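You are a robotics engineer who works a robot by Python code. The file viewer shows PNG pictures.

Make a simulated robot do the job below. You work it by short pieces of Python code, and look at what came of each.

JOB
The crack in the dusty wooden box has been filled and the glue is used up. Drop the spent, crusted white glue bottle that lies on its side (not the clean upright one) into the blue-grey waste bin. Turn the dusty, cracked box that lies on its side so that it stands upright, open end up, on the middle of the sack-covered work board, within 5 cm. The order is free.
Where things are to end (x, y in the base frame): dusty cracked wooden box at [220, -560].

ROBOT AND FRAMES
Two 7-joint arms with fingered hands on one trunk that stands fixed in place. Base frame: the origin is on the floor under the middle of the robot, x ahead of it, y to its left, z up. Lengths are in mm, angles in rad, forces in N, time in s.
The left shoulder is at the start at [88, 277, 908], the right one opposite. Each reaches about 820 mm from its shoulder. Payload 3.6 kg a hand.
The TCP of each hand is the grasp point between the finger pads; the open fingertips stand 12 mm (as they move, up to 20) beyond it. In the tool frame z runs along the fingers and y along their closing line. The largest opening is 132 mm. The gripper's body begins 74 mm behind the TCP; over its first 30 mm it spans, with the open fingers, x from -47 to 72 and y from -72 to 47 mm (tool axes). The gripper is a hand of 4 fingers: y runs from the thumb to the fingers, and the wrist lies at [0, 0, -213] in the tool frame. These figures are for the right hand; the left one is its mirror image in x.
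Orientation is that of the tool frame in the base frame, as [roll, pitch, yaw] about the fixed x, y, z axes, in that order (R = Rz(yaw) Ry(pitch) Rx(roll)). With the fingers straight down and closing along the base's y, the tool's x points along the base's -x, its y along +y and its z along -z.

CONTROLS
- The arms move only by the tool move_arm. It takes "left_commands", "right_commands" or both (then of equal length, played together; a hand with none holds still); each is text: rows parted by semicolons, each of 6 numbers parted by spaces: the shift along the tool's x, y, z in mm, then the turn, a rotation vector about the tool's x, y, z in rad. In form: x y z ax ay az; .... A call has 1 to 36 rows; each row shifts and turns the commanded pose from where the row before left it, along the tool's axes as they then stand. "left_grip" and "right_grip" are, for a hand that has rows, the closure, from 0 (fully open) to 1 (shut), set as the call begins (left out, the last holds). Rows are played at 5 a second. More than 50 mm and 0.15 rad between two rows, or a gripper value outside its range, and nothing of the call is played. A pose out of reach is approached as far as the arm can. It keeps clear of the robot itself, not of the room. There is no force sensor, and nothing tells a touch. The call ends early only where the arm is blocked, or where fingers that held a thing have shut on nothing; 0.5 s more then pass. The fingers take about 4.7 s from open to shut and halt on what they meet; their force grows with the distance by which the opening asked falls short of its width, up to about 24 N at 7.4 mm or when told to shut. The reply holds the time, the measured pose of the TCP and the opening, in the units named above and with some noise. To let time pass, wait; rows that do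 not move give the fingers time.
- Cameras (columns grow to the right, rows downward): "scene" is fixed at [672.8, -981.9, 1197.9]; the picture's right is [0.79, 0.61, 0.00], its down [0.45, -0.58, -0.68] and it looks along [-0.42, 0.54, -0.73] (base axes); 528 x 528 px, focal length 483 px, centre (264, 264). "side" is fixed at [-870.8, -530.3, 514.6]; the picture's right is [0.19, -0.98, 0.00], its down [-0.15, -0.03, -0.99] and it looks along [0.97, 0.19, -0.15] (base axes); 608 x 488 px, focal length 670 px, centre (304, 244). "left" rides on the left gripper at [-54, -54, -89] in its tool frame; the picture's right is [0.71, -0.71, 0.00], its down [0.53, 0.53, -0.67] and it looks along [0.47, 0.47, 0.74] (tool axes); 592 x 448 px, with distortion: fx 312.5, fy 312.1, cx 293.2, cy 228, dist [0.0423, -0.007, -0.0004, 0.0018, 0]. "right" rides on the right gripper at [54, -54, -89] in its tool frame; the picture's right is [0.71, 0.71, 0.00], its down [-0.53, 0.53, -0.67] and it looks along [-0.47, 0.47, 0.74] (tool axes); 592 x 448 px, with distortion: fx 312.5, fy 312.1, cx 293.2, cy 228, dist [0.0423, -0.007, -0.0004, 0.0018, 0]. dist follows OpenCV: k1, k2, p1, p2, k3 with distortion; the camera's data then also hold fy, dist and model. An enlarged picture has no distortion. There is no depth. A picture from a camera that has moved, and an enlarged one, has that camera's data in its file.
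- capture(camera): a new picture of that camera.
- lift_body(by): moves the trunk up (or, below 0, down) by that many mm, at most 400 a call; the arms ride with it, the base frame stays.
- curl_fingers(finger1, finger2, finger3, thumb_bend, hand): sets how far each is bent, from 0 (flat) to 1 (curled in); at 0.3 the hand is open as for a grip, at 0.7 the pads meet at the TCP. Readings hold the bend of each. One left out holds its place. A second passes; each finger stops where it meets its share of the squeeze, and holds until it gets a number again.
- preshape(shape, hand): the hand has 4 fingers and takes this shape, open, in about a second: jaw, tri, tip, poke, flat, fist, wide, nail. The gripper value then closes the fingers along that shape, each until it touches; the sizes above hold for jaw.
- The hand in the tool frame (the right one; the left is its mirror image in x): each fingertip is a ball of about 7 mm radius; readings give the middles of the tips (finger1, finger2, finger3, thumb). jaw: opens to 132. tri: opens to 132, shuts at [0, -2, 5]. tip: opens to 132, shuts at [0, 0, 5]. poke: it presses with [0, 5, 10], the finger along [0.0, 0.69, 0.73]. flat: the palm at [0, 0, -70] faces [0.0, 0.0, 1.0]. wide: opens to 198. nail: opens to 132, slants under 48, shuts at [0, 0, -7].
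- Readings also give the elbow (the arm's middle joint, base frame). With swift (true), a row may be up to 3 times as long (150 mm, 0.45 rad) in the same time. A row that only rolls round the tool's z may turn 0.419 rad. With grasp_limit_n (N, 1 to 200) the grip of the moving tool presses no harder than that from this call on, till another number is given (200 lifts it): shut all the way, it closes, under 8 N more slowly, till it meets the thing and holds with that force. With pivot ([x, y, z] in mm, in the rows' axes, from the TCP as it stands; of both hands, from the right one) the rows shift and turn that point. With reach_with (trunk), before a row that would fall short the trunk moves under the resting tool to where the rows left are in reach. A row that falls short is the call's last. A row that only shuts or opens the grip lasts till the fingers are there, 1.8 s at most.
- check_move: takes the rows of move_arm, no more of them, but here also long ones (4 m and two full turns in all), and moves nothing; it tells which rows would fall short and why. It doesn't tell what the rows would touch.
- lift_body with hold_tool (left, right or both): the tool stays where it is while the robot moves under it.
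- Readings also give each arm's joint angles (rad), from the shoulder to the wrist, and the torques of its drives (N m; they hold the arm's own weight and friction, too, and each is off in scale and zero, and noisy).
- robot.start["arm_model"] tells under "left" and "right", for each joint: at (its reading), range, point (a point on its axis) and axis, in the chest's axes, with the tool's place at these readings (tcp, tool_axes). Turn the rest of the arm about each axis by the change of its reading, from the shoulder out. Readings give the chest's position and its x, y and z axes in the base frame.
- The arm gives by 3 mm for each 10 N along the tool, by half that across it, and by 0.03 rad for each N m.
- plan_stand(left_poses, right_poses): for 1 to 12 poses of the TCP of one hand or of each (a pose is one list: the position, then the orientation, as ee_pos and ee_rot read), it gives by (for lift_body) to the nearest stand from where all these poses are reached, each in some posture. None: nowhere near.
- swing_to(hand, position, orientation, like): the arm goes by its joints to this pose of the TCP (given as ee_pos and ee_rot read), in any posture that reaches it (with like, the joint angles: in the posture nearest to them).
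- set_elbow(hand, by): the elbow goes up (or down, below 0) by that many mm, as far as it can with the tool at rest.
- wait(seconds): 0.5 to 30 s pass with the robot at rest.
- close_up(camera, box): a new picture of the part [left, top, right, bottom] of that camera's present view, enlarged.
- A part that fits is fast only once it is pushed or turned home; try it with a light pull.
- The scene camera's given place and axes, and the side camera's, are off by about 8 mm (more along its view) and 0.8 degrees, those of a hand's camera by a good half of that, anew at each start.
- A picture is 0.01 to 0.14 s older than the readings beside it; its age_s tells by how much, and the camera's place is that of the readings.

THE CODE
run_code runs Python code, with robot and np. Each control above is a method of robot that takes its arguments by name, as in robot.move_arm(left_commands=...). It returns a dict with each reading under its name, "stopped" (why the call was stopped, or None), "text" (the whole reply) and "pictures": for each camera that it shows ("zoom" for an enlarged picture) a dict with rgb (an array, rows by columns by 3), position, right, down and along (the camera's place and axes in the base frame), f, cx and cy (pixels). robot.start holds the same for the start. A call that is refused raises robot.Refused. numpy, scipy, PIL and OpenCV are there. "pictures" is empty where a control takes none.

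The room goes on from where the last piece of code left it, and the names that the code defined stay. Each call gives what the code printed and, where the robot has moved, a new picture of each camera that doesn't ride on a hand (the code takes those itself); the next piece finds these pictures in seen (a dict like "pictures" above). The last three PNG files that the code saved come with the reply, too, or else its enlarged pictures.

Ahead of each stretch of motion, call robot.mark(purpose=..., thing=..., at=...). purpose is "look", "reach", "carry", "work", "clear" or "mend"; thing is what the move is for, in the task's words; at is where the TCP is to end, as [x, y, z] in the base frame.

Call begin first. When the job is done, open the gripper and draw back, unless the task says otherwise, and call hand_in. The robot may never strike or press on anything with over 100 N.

Request:
begin()

```text
The code runs in /workdir/runs/start0.
t: 0.0
left_ee_pos: [288.0, -33.4, 660.1]
left_ee_rot: [3.141, 0.001, -3.141]
left_grip_width: 132.0
left_shape: jaw
left_bend: [0.3, 0.3, 0.3, 0.3]
left_fingertips: [[-73.4, 0.1, 4.6], [-0.4, 73.0, 4.3], [73.1, 0.0, 5.9], [0.1, -72.3, 5.7]]
left_joint angles: [1.463, 0.209, -1.15, 2.012, -1.834, 1.84, 0.438]
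left_joint torques: [9.28, 0.92, 7.86, 1.75, 0.09, -0.03, -0.1]
left_elbow: [379.3, 232.8, 804.7]
right_ee_pos: [262.8, -325.5, 545.5]
right_ee_rot: [3.14, -0.003, -3.141]
right_grip_width: 131.9
right_shape: jaw
right_bend: [0.3, 0.3, 0.3, 0.3]
right_fingertips: [[72.1, -0.1, 5.0], [-0.1, 72.0, 4.3], [-72.2, 0.1, 4.7], [0.3, -73.1, 5.2]]
right_joint angles: [0.063, 0.97, -0.264, 2.512, 0.873, -1.812, -0.665]
right_joint torques: [3.31, 9.75, 2.31, 3.44, -0.01, 0.0, 0.06]
right_elbow: [70.5, -538.3, 711.9]
trunk travel left (down, up): [-175.0, 500.0]
chest position: [47.0, 0.8, 898.2]
chest axes: [[0.9761, 0.0, -0.2171], [0.0, 1.0, 0.0001], [0.2171, 0.0, 0.9761]]
at 0 s; pictures: scene, side
```

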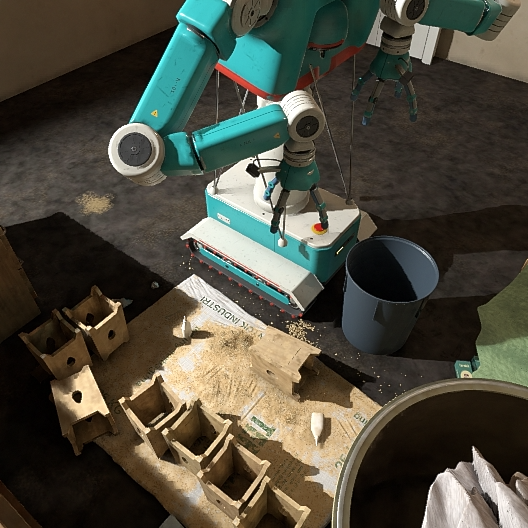

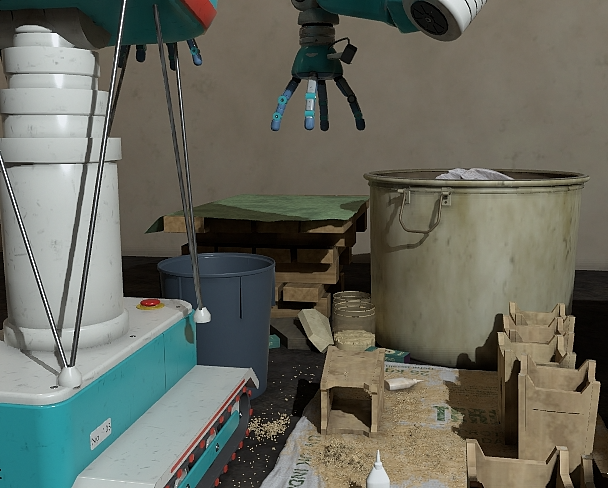

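```python
import numpy as np
from PIL import Image
print(robot.start.keys())
print(robot.start['arm_model'])
for k,v in robot.start['pictures'].items():
    print(k,{a:b for a,b in v.items() if a!='rgb'})
z1=robot.close_up(camera='scene',box=[230,300,350,420])
z2=robot.close_up(camera='side',box=[300,325,430,455])
r=robot.capture(camera='right')
print(r['text'])
for n,z in [('a',z1['pictures']['zoom']),('b',z2['pictures']['zoom']),('c',r['pictures']['right'])]:
    print({a:b for a,b in z.items() if a!='rgb'}, z['rgb'].shape)
    Image.fromarray(z['rgb']).save(n+'.png')
```

```text
dict_keys(['stopped', 'text', 't', 'left_ee_pos', 'left_ee_rot', 'left_grip_width', 'left_shape', 'left_bend', 'left_fingertips', 'left_joint angles', 'left_joint torques', 'left_elbow', 'right_ee_pos', 'right_ee_rot', 'right_grip_width', 'right_shape', 'right_bend', 'right_fingertips', 'right_joint angles', 'right_joint torques', 'right_elbow', 'trunk travel left (down, up)', 'chest position', 'chest axes', 'pictures', 'arm_model'])
{'left': {'at': [1.46328, 0.20961, -1.15052, 2.01236, -1.83399, 1.8394, 0.43878], 'range': [[-1.15192, 2.96706], [-0.40143, 2.56563], [-2.56563, 2.56563], [0.03491, 2.51327], [-2.86234, 2.86234], [-2.00713, 2.00713], [-3.00197, 3.00197]], 'point': [[19.0, 214.6, 1.3], [38.9, 277.4, 18.5], [131.6, 272.2, 6.5], [346.8, 231.4, -17.7], [330.2, 137.2, -3.9], [240.6, -33.7, 29.4], [252.6, -33.7, -24.3]], 'axis': [[0.0002, -0.9554, -0.2955], [0.1066, -0.2938, 0.9499], [-0.9903, 0.0546, 0.128], [-0.1338, -0.1211, -0.9836], [0.4577, 0.8728, -0.1697], [0.8835, -0.4251, 0.1967], [-0.2174, -0.0003, 0.9761]], 'slides': [False, False, False, False, False, False, False], 'tcp': [286.9, -33.7, -178.4], 'tool_axes': [[-0.9761, 0.0003, -0.2174], [0.0003, 1.0, 0.0003], [0.2174, 0.0003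, -0.9761]]}, 'right': {'at': [0.06231, 0.9704, -0.26407, 2.51101, 0.87214, -1.81218, -0.66532], 'range': [[-1.15192, 2.96706], [-0.40143, 2.56563], [-2.56563, 2.56563], [0.03491, 2.51327], [-2.86234, 2.86234], [-2.00713, 2.00713], [-3.00197, 3.00197]], 'point': [[19.0, -214.5, 1.4], [20.2, -282.5, 1.4], [24.8, -359.7, -51.3], [64.0, -535.0, -178.9], [137.0, -475.0, -158.9], [241.6, -325.4, -87.9], [253.5, -325.5, -141.6]], 'axis': [[-0.0002, -0.9553, 0.2956], [-0.998, -0.0184, -0.0603], [0.0493, -0.8247, -0.5634], [0.2224, -0.5408, 0.8112], [0.5344, 0.7635, 0.3626], [0.7675, -0.618, 0.1704], [0.2162, -0.0007, -0.9764]], 'slides': [False, False, False, False, False, False, False], 'tcp': [287.7, -325.6, -295.8], 'tool_axes': [[-0.9764, 0.0008, -0.2162], [0.0009, 1.0, -0.0005], [0.2162, -0.0007, -0.9764]]}}
scene {'position': array([ 672.8, -981.9, 1197.9]), 'right': array([0.7895, 0.6138, 0.    ]), 'down': array([ 0.4504, -0.5793, -0.6794]), 'along': array([-0.417 ,  0.5364, -0.7338]), 'f': 483.4, 'cx': 264.0, 'cy': 264.0, 'age_s': 0.058}
right {'position': array([ 210.4, -379.8,  633.7]), 'right': array([-0.7071,  0.7071,  0.0013]), 'down': array([0.5267, 0.5255, 0.6681]), 'along': array([ 0.4717,  0.4732, -0.744 ]), 'f': 312.5, 'cx': 293.2, 'cy': 228.0, 'fy': 312.1, 'dist': array([ 0.0423, -0.007 , -0.0004,  0.0018,  0.    ]), 'model': 'radial', 'age_s': 0.021}
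left {'position': array([342.2, -87.2, 750. ]), 'right': array([-0.7077, -0.7065, -0.001 ]), 'down': array([-0.5254,  0.5253,  0.6694]), 'along': array([-0.4724,  0.4742, -0.743 ]), 'f': 312.5, 'cx': 293.2, 'cy': 228.0, 'fy': 312.1, 'dist': array([ 0.0423, -0.007 , -0.0004,  0.0018,  0.    ]), 'model': 'radial', 'age_s': 0.048}
side {'position': array([-870.8, -530.3,  514.6]), 'right': array([ 0.1918, -0.9814,  0.    ]), 'down': array([-0.1481, -0.0289, -0.9886]), 'along': array([ 0.9702,  0.1896, -0.1509]), 'f': 670.4, 'cx': 304.0, 'cy': 244.0, 'age_s': 0.1}
taken
{'position': array([ 672.8, -981.9, 1197.9]), 'right': array([0.7895, 0.6138, 0.    ]), 'down': array([ 0.4504, -0.5793, -0.6794]), 'along': array([-0.417 ,  0.5364, -0.7338]), 'f': 2126.8, 'cx': 149.6, 'cy': -158.4, 'age_s': 0.058} (528, 528, 3)
{'position': array([-870.8, -530.3,  514.6]), 'right': array([ 0.1918, -0.9814,  0.    ]), 'down': array([-0.1481, -0.0289, -0.9886]), 'along': array([ 0.9702,  0.1896, -0.1509]), 'f': 2516.5, 'cx': 75.0, 'cy': -304.1, 'age_s': 0.1} (488, 608, 3)
{'position': array([ 210.4, -379.8,  633.7]), 'right': array([-0.7071,  0.7071,  0.0013]), 'down': array([0.5267, 0.5255, 0.6681]), 'along': array([ 0.4717,  0.4732, -0.744 ]), 'f': 312.5, 'cx': 293.2, 'cy': 228.0, 'fy': 312.1, 'dist': array([ 0.0423, -0.007 , -0.0004,  0.0018,  0.    ]), 'model': 'radial', 'age_s': 0.021} (448, 592, 3)
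at 0 s; pictures: a.png, b.png, c.png
```

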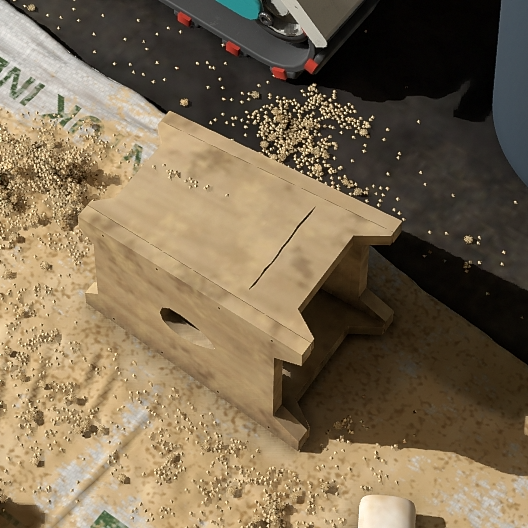

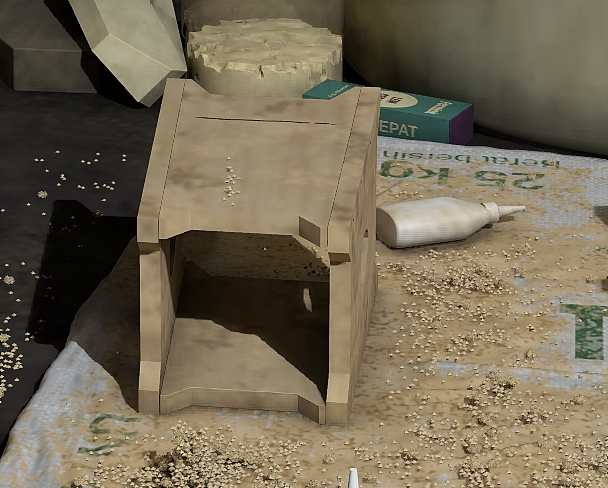

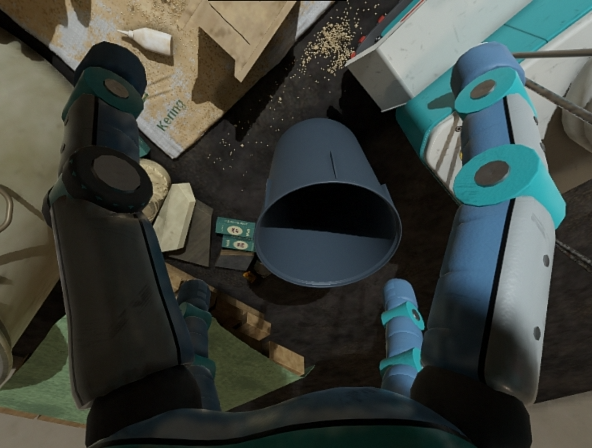

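```python
P0={'a':z1['pictures']['zoom'],'b':z2['pictures']['zoom'],'c':r['pictures']['right']}
def zoom(cam,box,name,gamma=1.0,scale=1):
    z=robot.close_up(camera=cam,box=box)['pictures']['zoom']
    im=z['rgb']
    if gamma!=1: im=(255*(im/255.)**gamma).astype(np.uint8)
    im=Image.fromarray(im)
    if scale!=1: im=im.resize((int(im.width*scale),int(im.height*scale)),Image.LANCZOS)
    im.save(name+'.png')
    P0[name]=z
    return z
zoom('scene',[275,335,335,405],'d',0.5,1.5)
zoom('side',[310,370,395,440],'e',0.5,1.5)
zoom('scene',[10,270,270,528],'f',0.7,1.5)
```

```text
at 0 s; pictures: d.png, e.png, f.png
```

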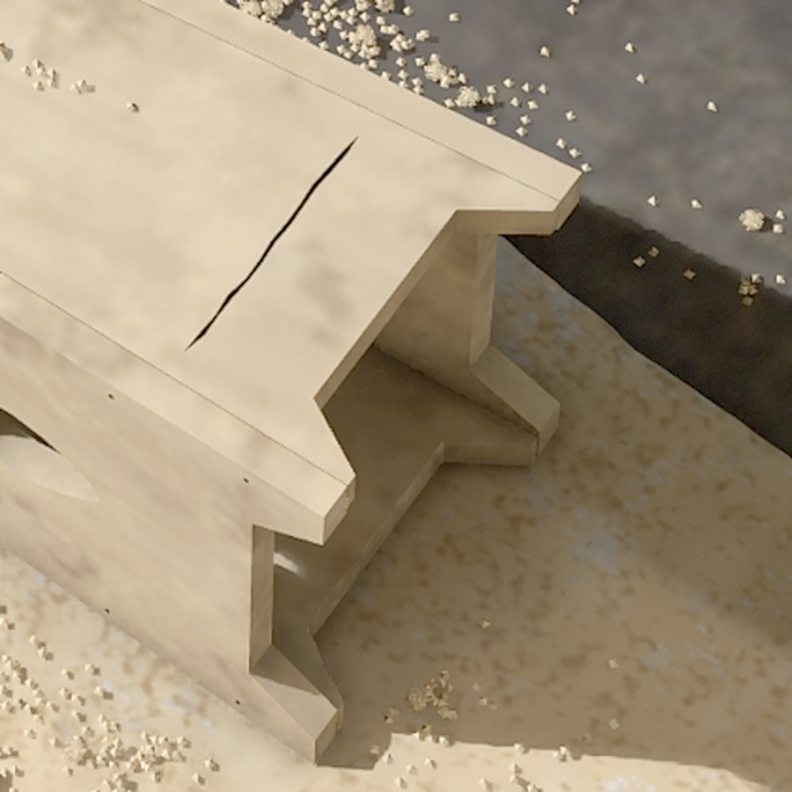

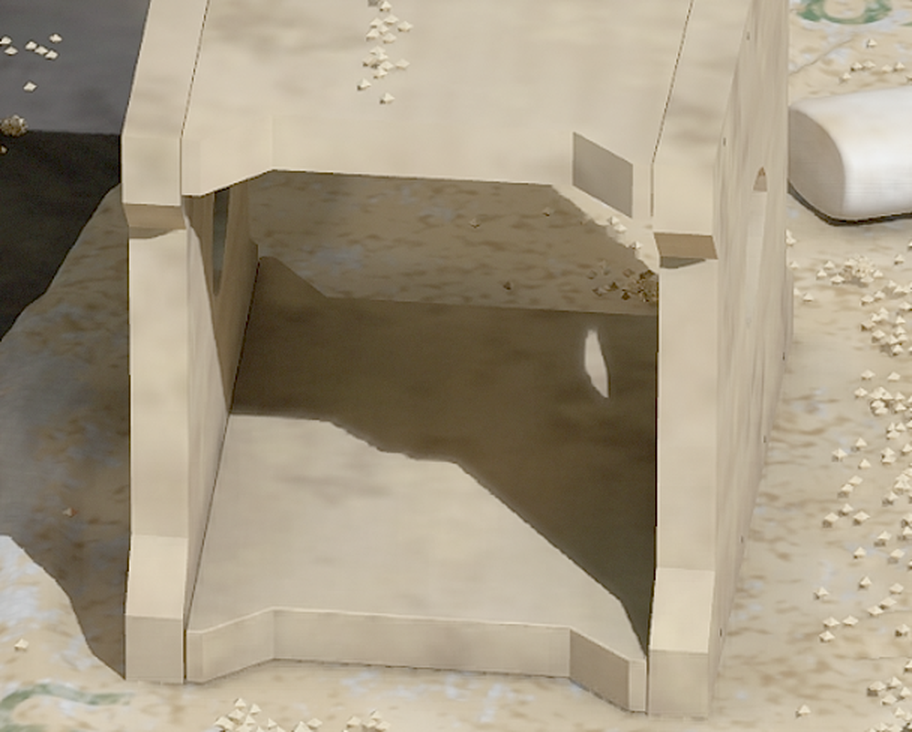

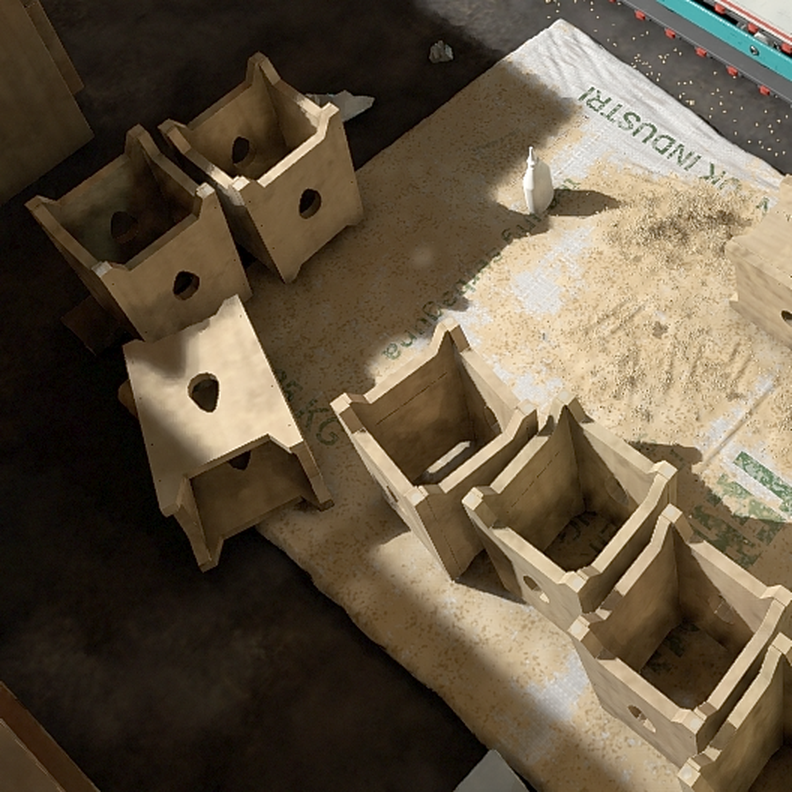

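```python
import cv2
def ray(p,uv):
    u,v=uv
    if 'dist' in p:
        K=np.array([[p['f'],0,p['cx']],[0,p['fy'],p['cy']],[0,0,1]])
        x,y=cv2.undistortPoints(np.array([[[u,v]]],float),K,np.array(p['dist']))[0,0]
    else:
        x,y=(u-p['cx'])/p['f'],(v-p['cy'])/p['f']
    d=p['along']+x*p['right']+y*p['down']
    return np.array(p['position'],float),d/np.linalg.norm(d)
def tri(*obs):
    A=np.zeros((3,3));b=np.zeros(3);rs=[]
    for p,uv in obs:
        o,d=ray(p,uv);M=np.eye(3)-np.outer(d,d);A+=M;b+=M@o;rs.append((o,M))
    X=np.linalg.solve(A,b)
    return X.round(1),[round(float(np.linalg.norm(M@(X-o))),1) for o,M in rs]
def onz(p,uv,z):
    o,d=ray(p,uv);return (o+d*(z-o[2])/d[2]).round(1)
def proj(p,X):
    X=np.atleast_2d(np.array(X,float))-p['position']
    c=np.stack([X@p['right'],X@p['down'],X@p['along']],1)
    if 'dist' in p:
        K=np.array([[p['f'],0,p['cx']],[0,p['fy'],p['cy']],[0,0,1]])
        return cv2.projectPoints(c,np.zeros(3),np.zeros(3),K,np.array(p['dist']))[0][:,0]
    return np.stack([p['cx']+p['f']*c[:,0]/c[:,2],p['cy']+p['f']*c[:,1]/c[:,2]],1)
a,b=P0['a'],P0['b']
C={}
for n,ua,ub in [('top -x+y',(165,111),(137,215)),('top +x+y',(403,221),(167,79)),('top +x-y',(303,352),(380,88)),('top -x-y',(79,212),(351,226)),('bot -x-y',(86,303),(348,425))]:
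    C[n]=tri((a,ua),(b,ub));print(n,C[n])
zoom('scene',[285,395,355,465],'g',0.8,1.5)
zoom('side',[440,290,608,488],'h',0.7,1.5)
zoom('side',[375,360,435,410],'i',0.8,1.5)
```

```text
top -x+y (array([ 201.3, -354.3,  108.9]), [5.8, 5.8])
top +x+y (array([ 367. , -340.1,  121.8]), [4.0, 4.0])
top +x-y (array([ 370.6, -448.7,  123. ]), [3.4, 3.4])
top -x-y (array([ 206.8, -448.2,  110. ]), [3.4, 3.4])
bot -x-y (array([ 211.6, -449.3,   13.3]), [4.7, 4.7])
at 0 s; pictures: g.png, h.png, i.png
```

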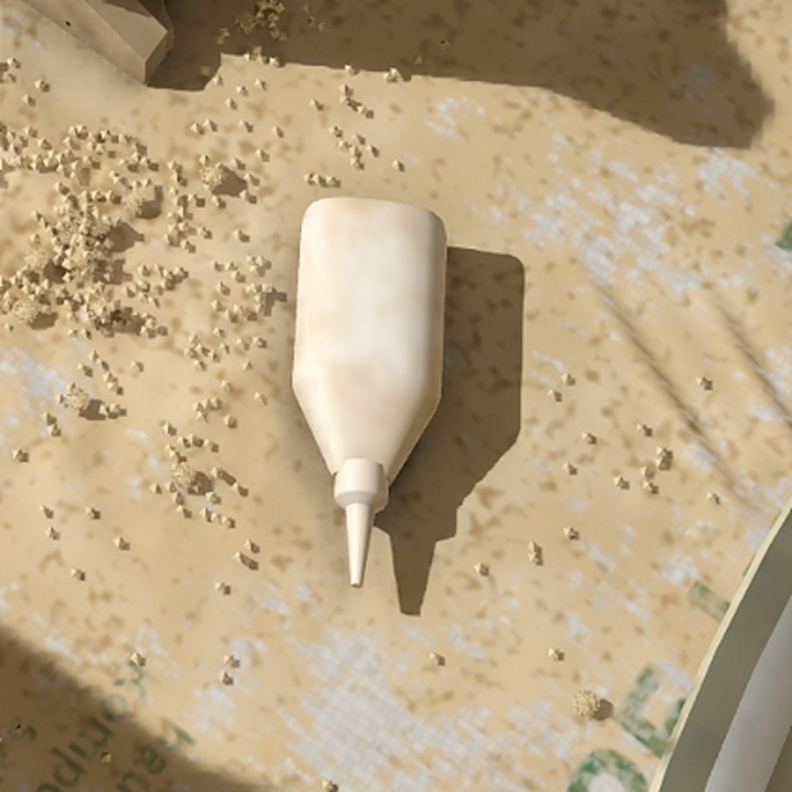

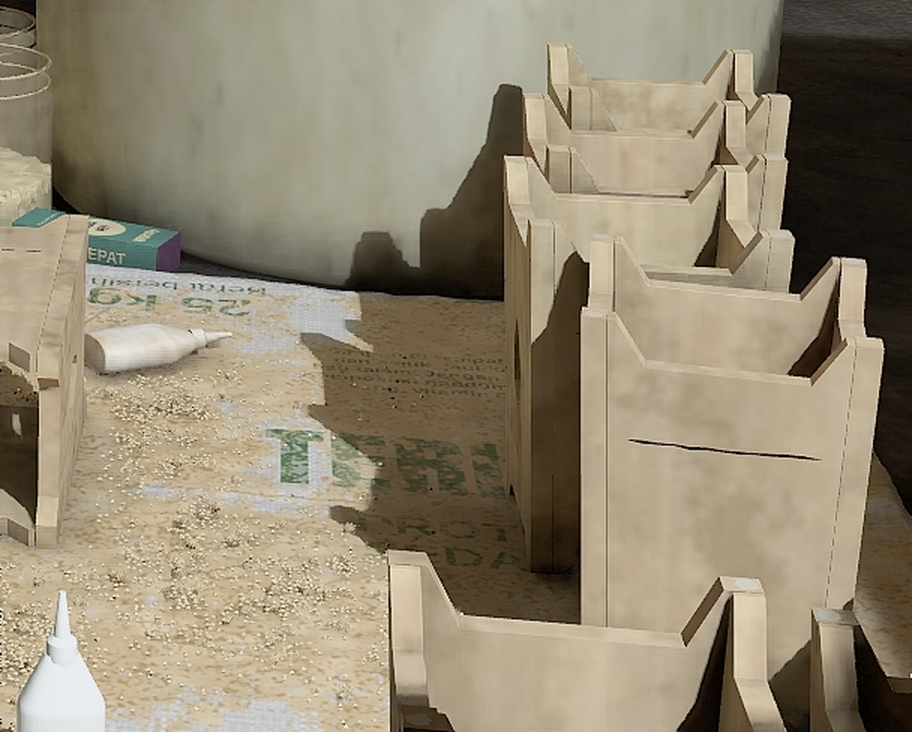

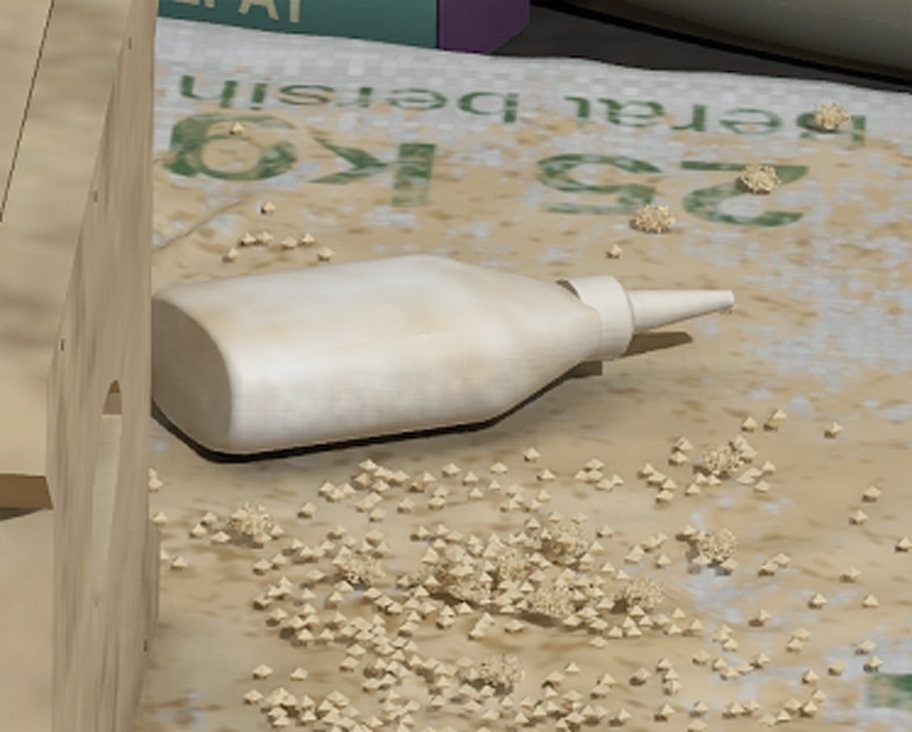

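```python
zoom('right',[100,0,320,166],'j',0.8,1.5)
zoom('scene',[330,220,470,360],'k',0.7,1.5)
zoom('side',[140,230,300,358],'l',0.7,1.5)
```

```text
at 0 s; pictures: j.png, k.png, l.png
```

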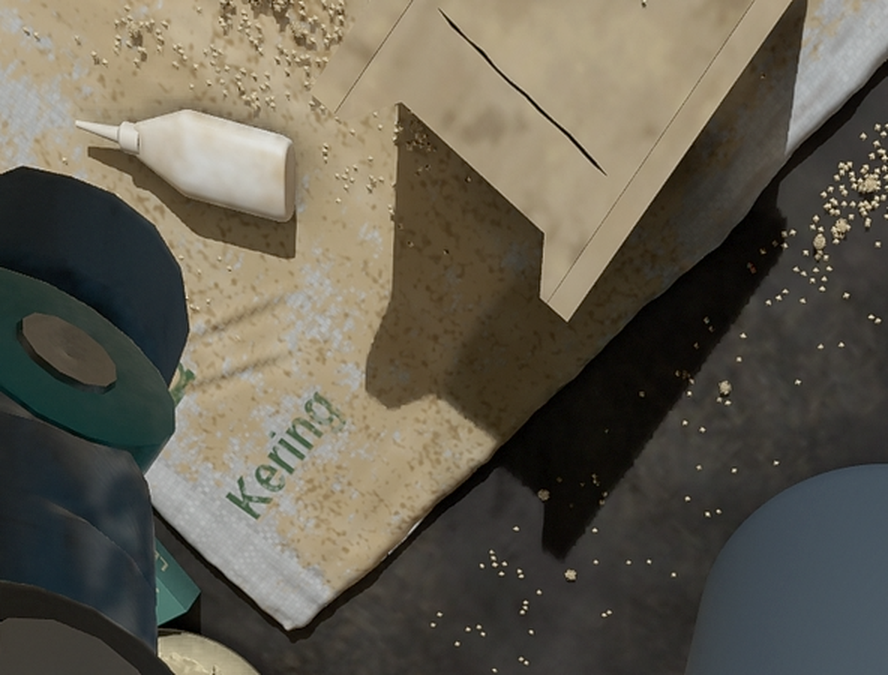

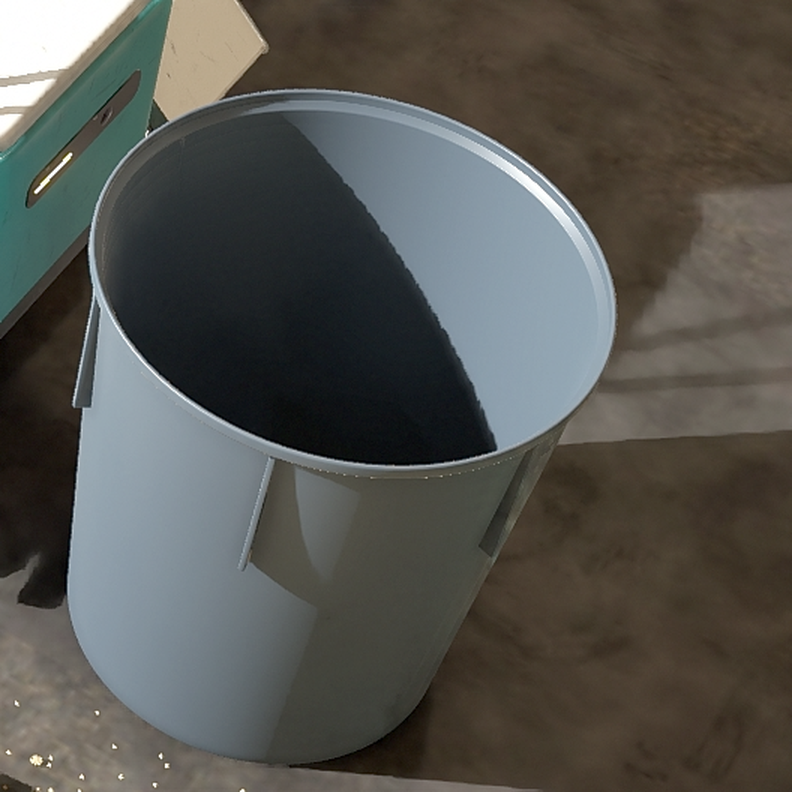

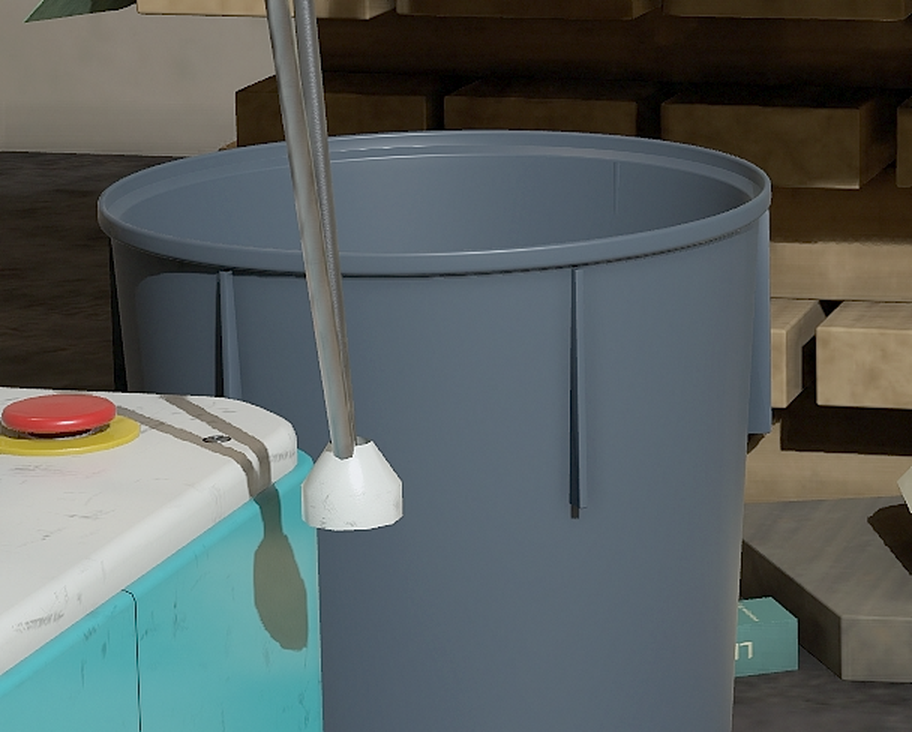

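```python
zoom('scene',[245,150,345,250],'m',0.7,1.5)
zoom('side',[255,30,385,140],'n',0.7,1.5)
r=robot.capture(camera='left');P0['o']=r['pictures']['left'];Image.fromarray(P0['o']['rgb']).resize((1184,896)).save('o.png')
```

```text
at 0 s; pictures: m.png, n.png, o.png
```

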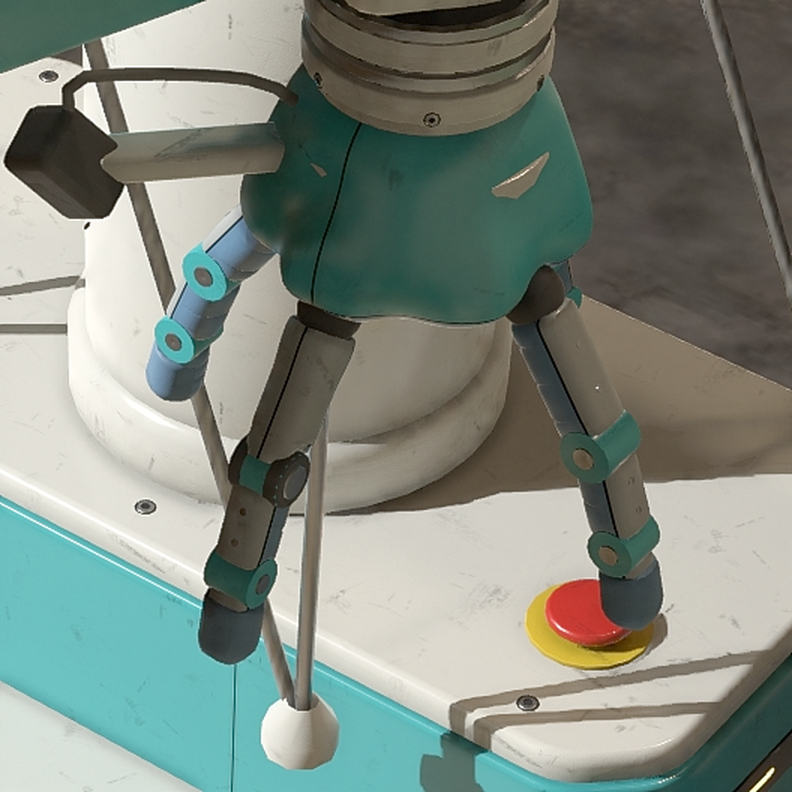

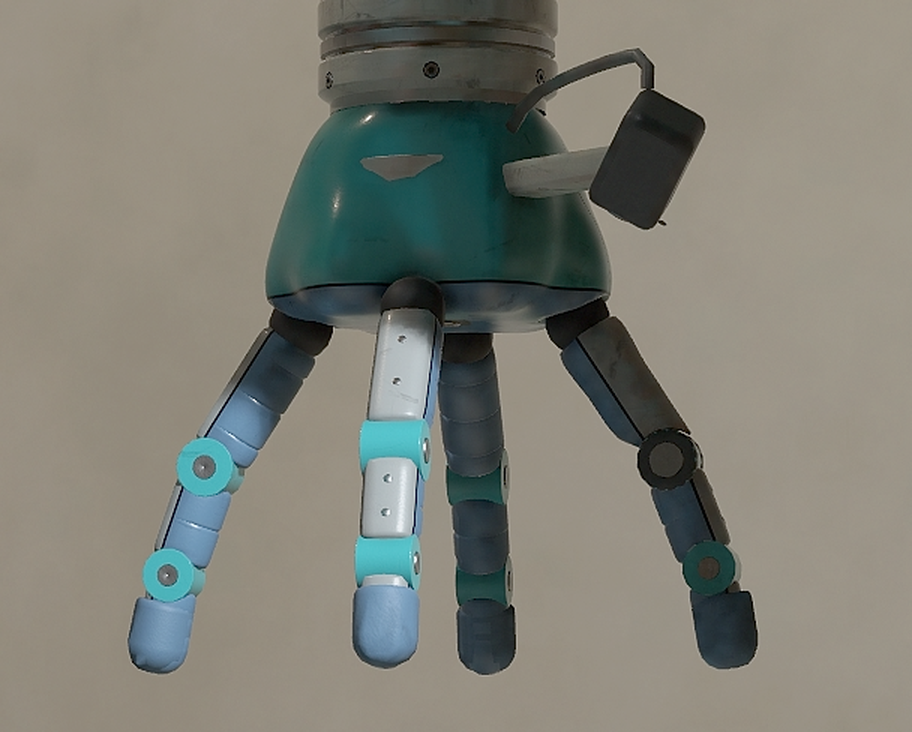

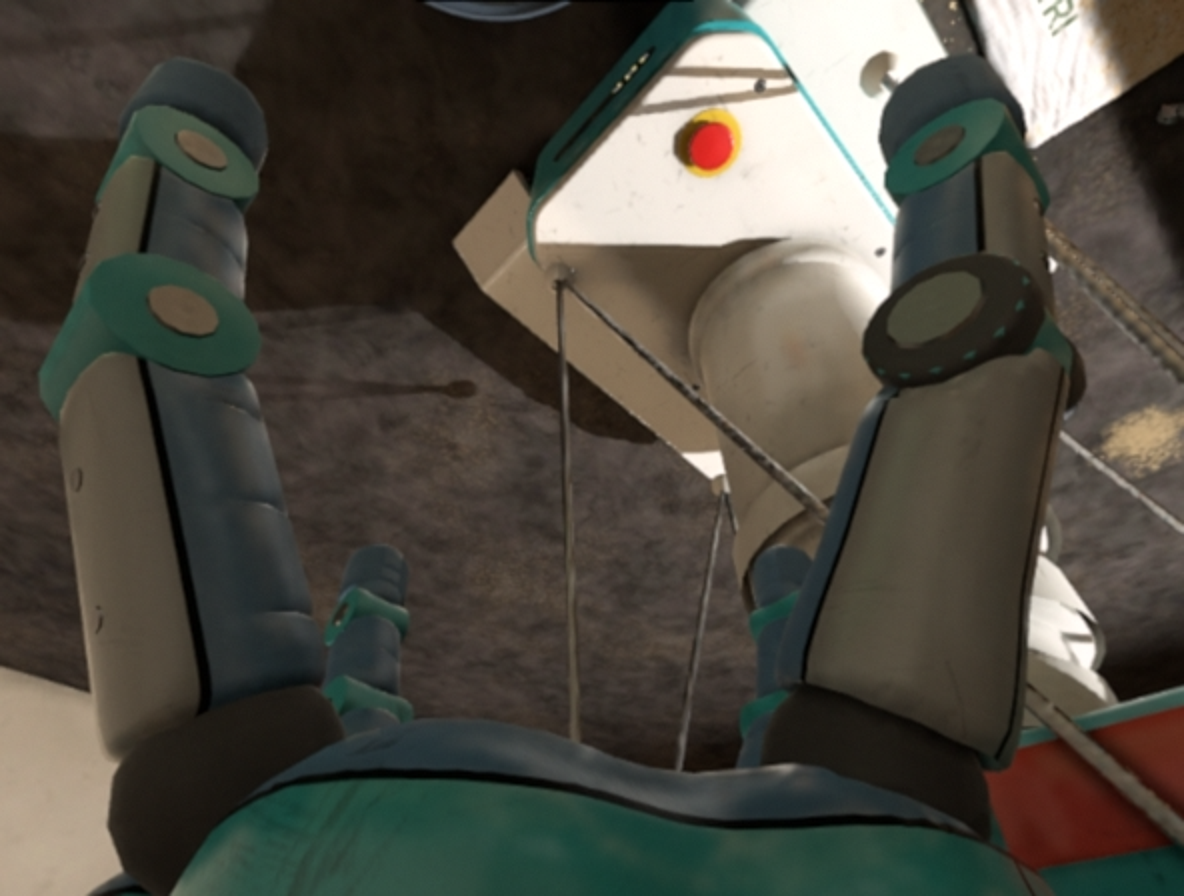

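```python
from scipy.optimize import least_squares
from scipy.spatial.transform import Rotation as Rot
S=robot.start
def Rm(rpy): return Rot.from_euler('xyz',rpy).as_matrix()
R0=Rm(S['right_ee_rot']);p0=np.array(S['right_ee_pos'])
P0['scene0']=S['pictures']['scene'];P0['side0']=S['pictures']['side']
camof={'a':'scene','d':'scene','f':'scene','g':'scene','k':'scene','m':'scene','scene0':'scene','b':'side','e':'side','h':'side','i':'side','l':'side','n':'side','side0':'side','c':'right','j':'right','o':'left'}
def s(u,v,k=1.5): return (u/k,v/k)
tips=[p0+R0@np.array(t) for t in [[73,0,5],[0,73,5],[-73,0,5],[0,-73,5]]]
known=[(tips[0],'m',s(172,378)),(tips[3],'m',s(229,636)),(tips[2],'m',s(631,602)),
       (tips[1],'n',s(159,645)),(tips[0],'n',s(385,638)),(tips[2],'n',s(486,648)),(tips[3],'n',s(726,640))]
pts={'T+x+y':[('d',s(581,175)),('b',(167,79)),('j',s(568,321))],
'T+x-y':[('d',s(324,516)),('b',(380,88)),('j',s(313,93))],
'cr1':[('d',s(357,138)),('b',(195,117)),('j',s(607,175))],
'cr2':[('d',s(187,349)),('b',(336,124)),('j',s(439,9))],
'btip':[('g',s(356,585)),('i',s(733,299)),('j',s(76,123))],
'estop':[('m',s(589,607)),('l',s(59,405)),('o',s(711,147,2))],
'T-x+y':[('a',(167,111)),('e',s(122,136))],
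'T-x-y':[('a',(79,212)),('e',s(716,164))],
'B-x-y':[('a',(86,303)),('e',s(710,716))],
}
def adj(p,c):
    B=np.stack([p['right'],p['down'],p['along']],1)
    B2=B@Rot.from_rotvec(c[3:]).as_matrix()
    q=dict(p);q['position']=p['position']+B@c[:3];q['right'],q['down'],q['along']=B2.T
    return q
cams=['scene','side','right','left']
def bundle():
    global CAL,X
    names=list(pts)
    x0=np.concatenate([np.zeros(24)]+[tri(*[(P0[k],uv) for k,uv in pts[n]])[0] for n in names])
    def res(x):
        c={n:x[6*i:6*i+6] for i,n in enumerate(cams)};r=[]
        for n in cams:
            k=1 if n in('scene','side') else .55
            r+=list(c[n][:3]/(np.array([5,5,9])*k))+list(c[n][3:]/(0.009*k))
        def e(X,k,uv,sg):
            q=adj(P0[k],c[camof[k]]);o,d=ray(q,uv);v=(X-o)-d*((X-o)@d)
            return [v@q['right']/sg,v@q['down']/sg]
        for Xk,k,uv in known: r+=e(Xk,k,uv,1.5)
        for i,n in enumerate(names):
            for k,uv in pts[n]: r+=e(x[24+3*i:27+3*i],k,uv,0.8)
        return np.array(r)
    so=least_squares(res,x0,x_scale='jac')
    CAL={n:so.x[6*i:6*i+6] for i,n in enumerate(cams)}
    X={n:so.x[24+3*i:27+3*i] for i,n in enumerate(names)}
    print('cost',so.cost,'max',np.abs(so.fun).max())
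    for n in cams: print(n,CAL[n].round(4))
    for n in names: print(n,X[n].round(1))
bundle()
def Q(k): return adj(P0[k],CAL[camof[k]])
print('bot +x-y',onz(Q('d'),s(316,765),10),'bot +x+y',onz(Q('d'),s(560,428),10))
# circles
def fitcirc(obs,x0):
    def res(x):
        r=[]
        for k,uv in obs:
            t=np.linspace(0,2*np.pi,3000);c=np.stack([x[0]+x[3]*np.cos(t),x[1]+x[3]*np.sin(t),x[2]+0*t],1)
            o,d=ray(Q(k),uv);v=c-o;r.append(np.linalg.norm(v-np.outer(v@d,d),axis=1).min())
        return r
    so=least_squares(res,x0,diff_step=1e-3);return so.x.round(1),np.round(so.fun,1)
print('bin',fitcirc([('k',s(90,245)),('k',s(300,90)),('k',s(615,310)),('k',s(400,472)),('k',s(500,145)),('k',s(180,400)),('l',s(98,203)),('l',s(770,185)),('l',s(450,131)),('l',s(400,256))],[400,-100,280,115]))
print('drum',fitcirc([('scene0',(333,510)),('scene0',(358,438)),('scene0',(400,396)),('scene0',(470,379)),('scene0',(525,387)),('side0',(364,175)),('side0',(590,177)),('side0',(480,182))],[800,-550,380,250]))
```

```text
cost 6.167294012230394 max 1.2221931439607354
scene [ 4.4510e+00 -3.8973e+00 -3.4627e+00  4.0000e-03  1.0400e-02 -3.3000e-03]
side [-3.3232e+00 -1.7392e+00  4.2111e+00 -1.0000e-04 -3.7000e-03  6.2000e-03]
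right [-5.4700e-02 -5.1740e-01 -1.8394e+00  6.0000e-04  6.0000e-04  1.0000e-04]
left [-1.291e-01  6.220e-02  1.805e-01 -1.000e-04 -2.000e-04 -1.000e-04]
T+x+y [ 376.6 -325.8  122.2]
T+x-y [ 380.1 -434.9  122.2]
cr1 [ 328.8 -347.2  118.5]
cr2 [ 330.6 -417.6  118.5]
btip [ 491.9 -508.    22.6]
estop [176.3 -50.1 249. ]
T-x+y [ 211.2 -338.9  108.3]
T-x-y [ 215.1 -433.7  109.3]
B-x-y [ 220.4 -434.2   12.3]
bot +x-y [ 385.4 -433.8   10. ] bot +x+y [ 381.6 -323.    10. ]
bin (array([424.6, -86.4, 271.3, 120. ]), array([0.1, 0.1, 0.1, 0.2, 0.3, 0.6, 0.4, 0.8, 1.1, 0.8]))
drum (array([ 873.8, -612.3,  428.1,  274. ]), array([1.3, 1.3, 0.5, 0.4, 0.3, 0.8, 1. , 0.7]))
at 0 s; pictures: none, as the robot has not moved
```

```python
for n,k,uv,z in [('base mid','j',s(293,180),23),('neck','j',s(135,139),23),('side1 base','j',s(285,137),28),('side2 base','j',s(283,221),20),('side1 sh','j',s(188,110),28),('side2 sh','j',s(186,196),20),
 ('g l base','g',s(300,225),23),('g r base','g',s(447,235),23),('g l sh','g',s(293,385),23),('g r sh','g',s(442,395),23),('g neck','g',s(361,478),23),('g base top','g',s(372,198),35)]:
    print(n,onz(Q(k),uv,z))
print('upright bottle tip',tri((Q('f'),s(532,146)),(Q('h'),s(62,591))))
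print('row box1 corners',tri((Q('f'),s(447,322)),(Q('h'),s(590,310))),tri((Q('f'),s(338,399)),(Q('h'),s(875,340))),tri((Q('f'),s(530,405)),(Q('h'),s(597,237))))
for uv in [(447,322),(338,399),(530,405),(420,492),(565,395),(668,468),(572,580),(470,497),(672,512),(785,592),(690,718),(578,628),(260,57),(332,108),(240,183),(168,126)]:
    print(uv,onz(Q('f'),s(*uv),175))
print('board corners',onz(Q('f'),s(560,20),8),onz(Q('j'),s(293,629),8))
print('pile',onz(Q('f'),s(690,222),15),onz(Q('b'),(185,470),15))
# overlay
from PIL import ImageDraw
z=zoom('scene',[150,290,330,470],'p',0.8,1.8);camof['p']='scene'
im=Image.open('p.png');d=ImageDraw.Draw(im)
sq=[[220+dx,-560+dy,11] for dx,dy in [(-48,-48),(48,-48),(48,48),(-48,48),(-48,-48)]]
d.line([tuple(u*1.8) for u in proj(Q('p'),sq)],fill='red',width=2);im.save('p.png')
z=zoom('side',[290,380,500,488],'q',0.8,1.8);camof['q']='side'
im=Image.open('q.png');d=ImageDraw.Draw(im)
d.line([tuple(u*1.8) for u in proj(Q('q'),sq)],fill='red',width=2);im.save('q.png')
print(robot.plan_stand(right_poses=[[455,-455,22,3.14,0,3.14]])['text'])
print(robot.plan_stand(right_poses=[[300,-385,70,3.14,0,3.14]])['text'])
```

```text
base mid [ 446.8 -433.8   23. ]
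neck [ 479.9 -488.3   23. ]
side1 base [ 433.2 -444.    28. ]
side2 base [ 465.1 -428.8   20. ]
side1 sh [ 452.7 -477.    28. ]
side2 sh [ 485.9 -463.3   20. ]
g l base [ 435.9 -446.3   23. ]
g r base [ 463.8 -427.7   23. ]
g l sh [ 455.9 -478.9   23. ]
g r sh [ 483.5 -460.4   23. ]
g neck [ 479.7 -487.5   23. ]
g base top [ 447.7 -436.2   35. ]
upright bottle tip (array([   1. , -454.1,   97.8]), [0.7, 0.7])
row box1 corners (array([ 117. , -654.2,  177.2]), [2.0, 2.0]) (array([ 100.4, -753.6,  178.2]), [0.9, 0.9]) (array([ 217.1, -666.8,  176.4]), [0.2, 0.2])
(447, 322) [ 115.7 -655.6  175. ]
(338, 399) [  98.8 -752.   175. ]
(530, 405) [ 216.5 -666.6  175. ]
(420, 492) [ 201.4 -764.5  175. ]
(565, 395) [ 231.6 -644.4  175. ]
(668, 468) [ 330.9 -640.8  175. ]
(572, 580) [ 331.2 -743.7  175. ]
(470, 497) [ 232.5 -745.   175. ]
(672, 512) [ 354.6 -664.2  175. ]
(785, 592) [ 452.9 -659.7  175. ]
(690, 718) [ 453.2 -762.4  175. ]
(578, 628) [ 356.6 -765.   175. ]
(260, 57) [-217.1 -569.4  175. ]
(332, 108) [-120.1 -568.5  175. ]
(240, 183) [-119.  -670.1  175. ]
(168, 126) [-217.1 -669.8  175. ]
board corners [-148.8 -268.8    8. ] [ 646.7 -319.5    8. ]
pile [ 133.1 -386.3   15. ] [ 157.7 -368.6   15. ]
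by: None
by: -100.0
at 0 s; pictures: scene, side, p.png, q.png
```

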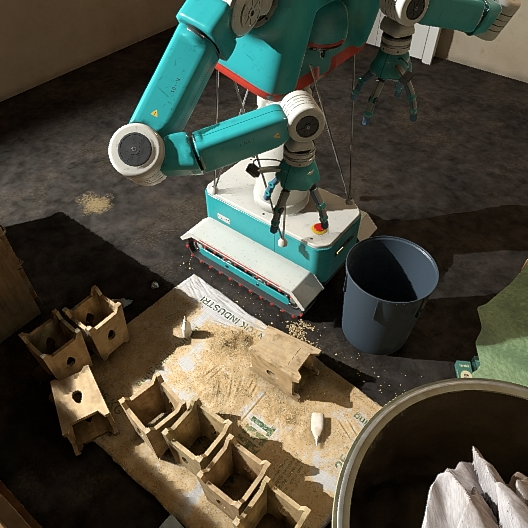

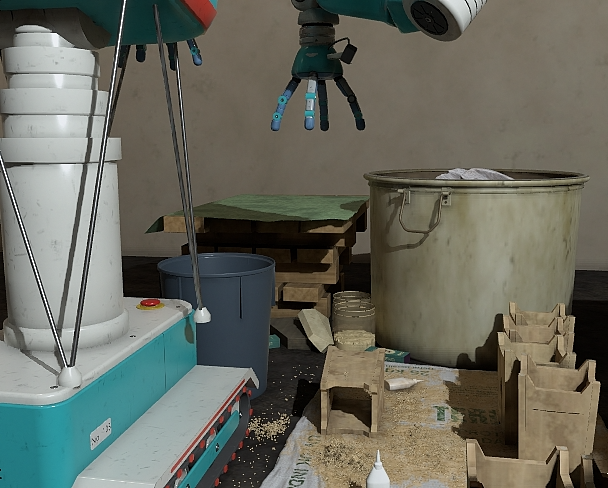

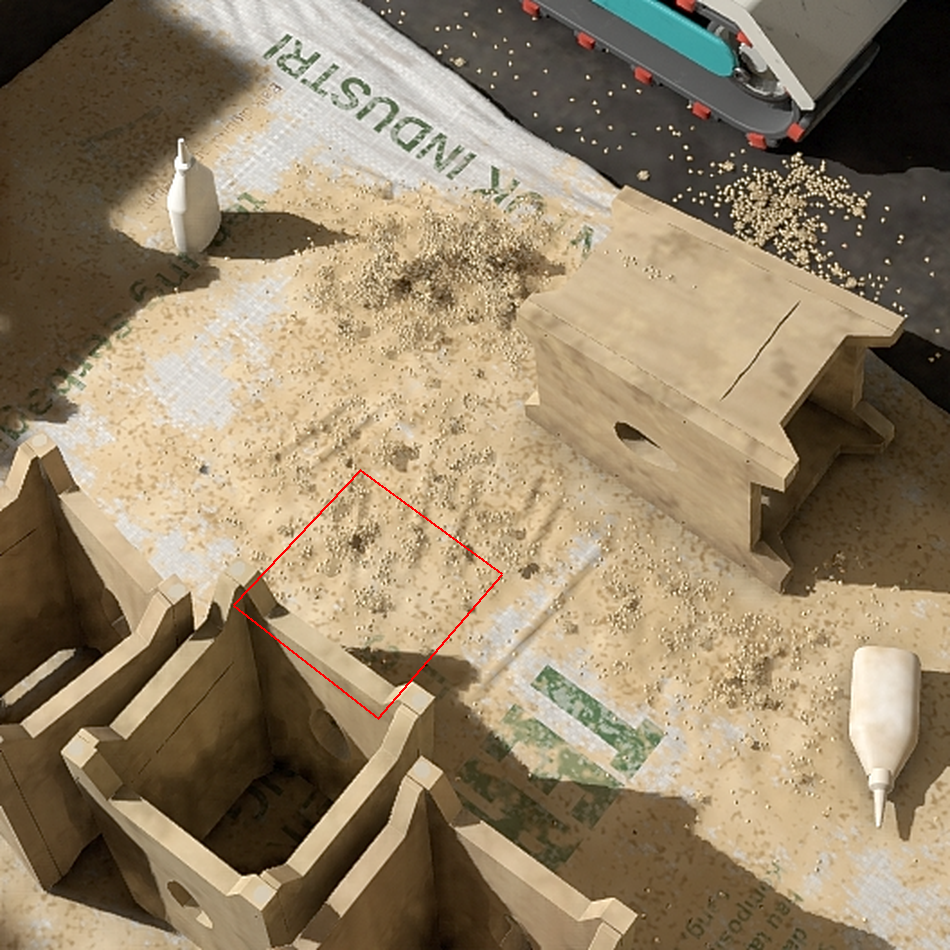

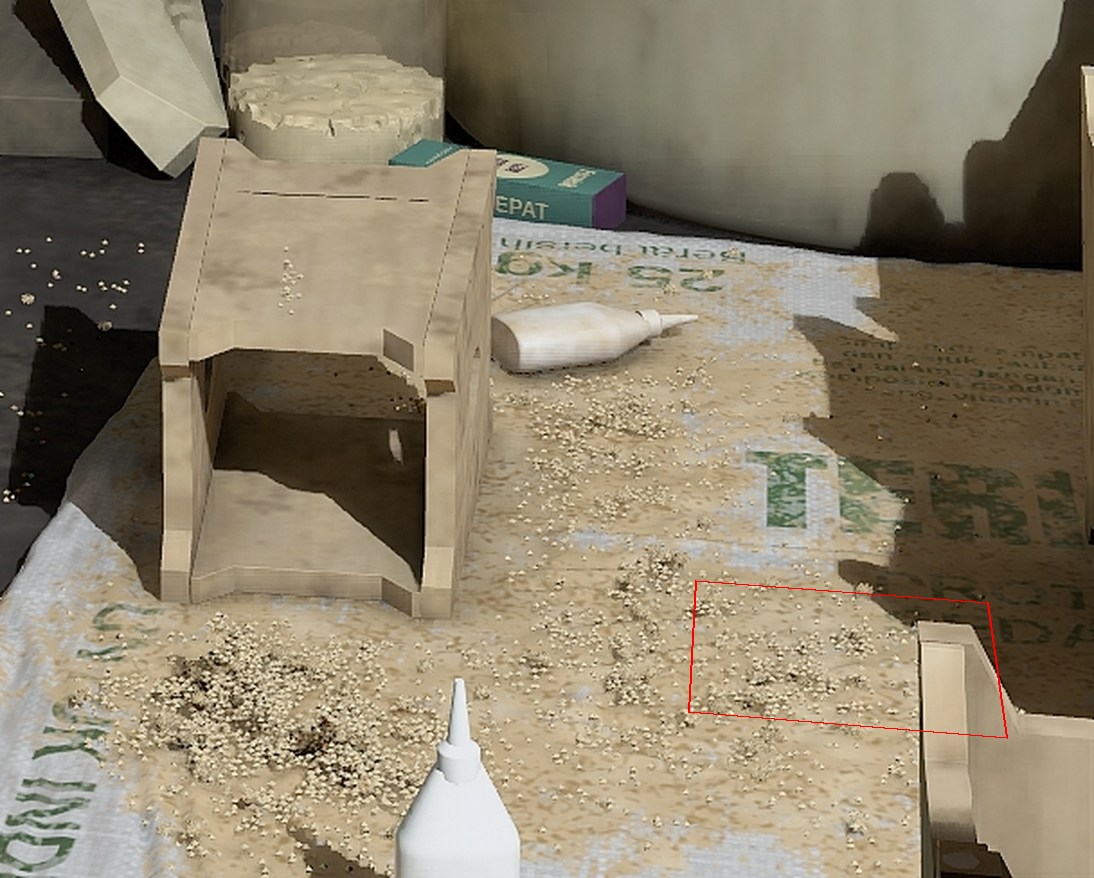

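```python
def Rz(a): return Rot.from_euler('z',a,degrees=True).as_matrix()
def Ry(a): return Rot.from_euler('y',a,degrees=True).as_matrix()
def Rx(a): return Rot.from_euler('x',a,degrees=True).as_matrix()
DOWN=np.diag([-1.,1,-1])
def pose(p,R): return [float(v) for v in p]+[float(v) for v in Rot.from_matrix(R).as_euler('xyz')]
def ps(*L): return robot.plan_stand(right_poses=[pose(p,R) for p,R in L])['text']
for a_ in [25,30,35,40,45,50]:
    Rg=Rz(2.3)@Ry(a_)@DOWN
    print('grasp',a_,Rg[:,2].round(2),ps(([320,-382,105],Rg)),[ (psi,ps((np.array([220,-550,115])+Rz(psi)@[-42,0,0],Rz(psi)@Ry(a_-87.6)@DOWN))) for psi in (0,-20,-45,-90)])
for yaw in (-58.7,121.3):
  for t in [0,5,8,10,12,15,20,25]:
    Rb=Rz(-58.7)@Ry(-t)@Rz(yaw+58.7)@DOWN
    print('bottle',yaw,t,Rb[:,2].round(2),ps(([459,-452,33],Rb)))
```

```text
grasp 25 [-0.42 -0.02 -0.91] by: None [(0, 'by: None'), (-20, 'by: None'), (-45, 'by: None'), (-90, 'by: None')]
grasp 30 [-0.5  -0.02 -0.87] by: None [(0, 'by: None'), (-20, 'by: None'), (-45, 'by: None'), (-90, 'by: None')]
grasp 35 [-0.57 -0.02 -0.82] by: None [(0, 'by: None'), (-20, 'by: None'), (-45, 'by: -100.0'), (-90, 'by: -100.0')]
grasp 40 [-0.64 -0.03 -0.77] by: None [(0, 'by: None'), (-20, 'by: None'), (-45, 'by: -100.0'), (-90, 'by: -100.0')]
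grasp 45 [-0.71 -0.03 -0.71] by: None [(0, 'by: None'), (-20, 'by: -100.0'), (-45, 'by: -100.0'), (-90, 'by: -100.0')]
grasp 50 [-0.77 -0.03 -0.64] by: None [(0, 'by: None'), (-20, 'by: -100.0'), (-45, 'by: -100.0'), (-90, 'by: -100.0')]
bottle -58.7 0 [ 0.  0. -1.] by: None
bottle -58.7 5 [ 0.05 -0.07 -1.  ] by: None
bottle -58.7 8 [ 0.07 -0.12 -0.99] by: None
bottle -58.7 10 [ 0.09 -0.15 -0.98] by: None
bottle -58.7 12 [ 0.11 -0.18 -0.98] by: None
bottle -58.7 15 [ 0.13 -0.22 -0.97] by: None
bottle -58.7 20 [ 0.18 -0.29 -0.94] by: None
bottle -58.7 25 [ 0.22 -0.36 -0.91] by: None
bottle 121.3 0 [ 0.  0. -1.] by: None
bottle 121.3 5 [ 0.05 -0.07 -1.  ] by: None
bottle 121.3 8 [ 0.07 -0.12 -0.99] by: None
bottle 121.3 10 [ 0.09 -0.15 -0.98] by: None
bottle 121.3 12 [ 0.11 -0.18 -0.98] by: None
bottle 121.3 15 [ 0.13 -0.22 -0.97] by: None
bottle 121.3 20 [ 0.18 -0.29 -0.94] by: None
bottle 121.3 25 [ 0.22 -0.36 -0.91] by: None
at 0 s; pictures: scene, side
```

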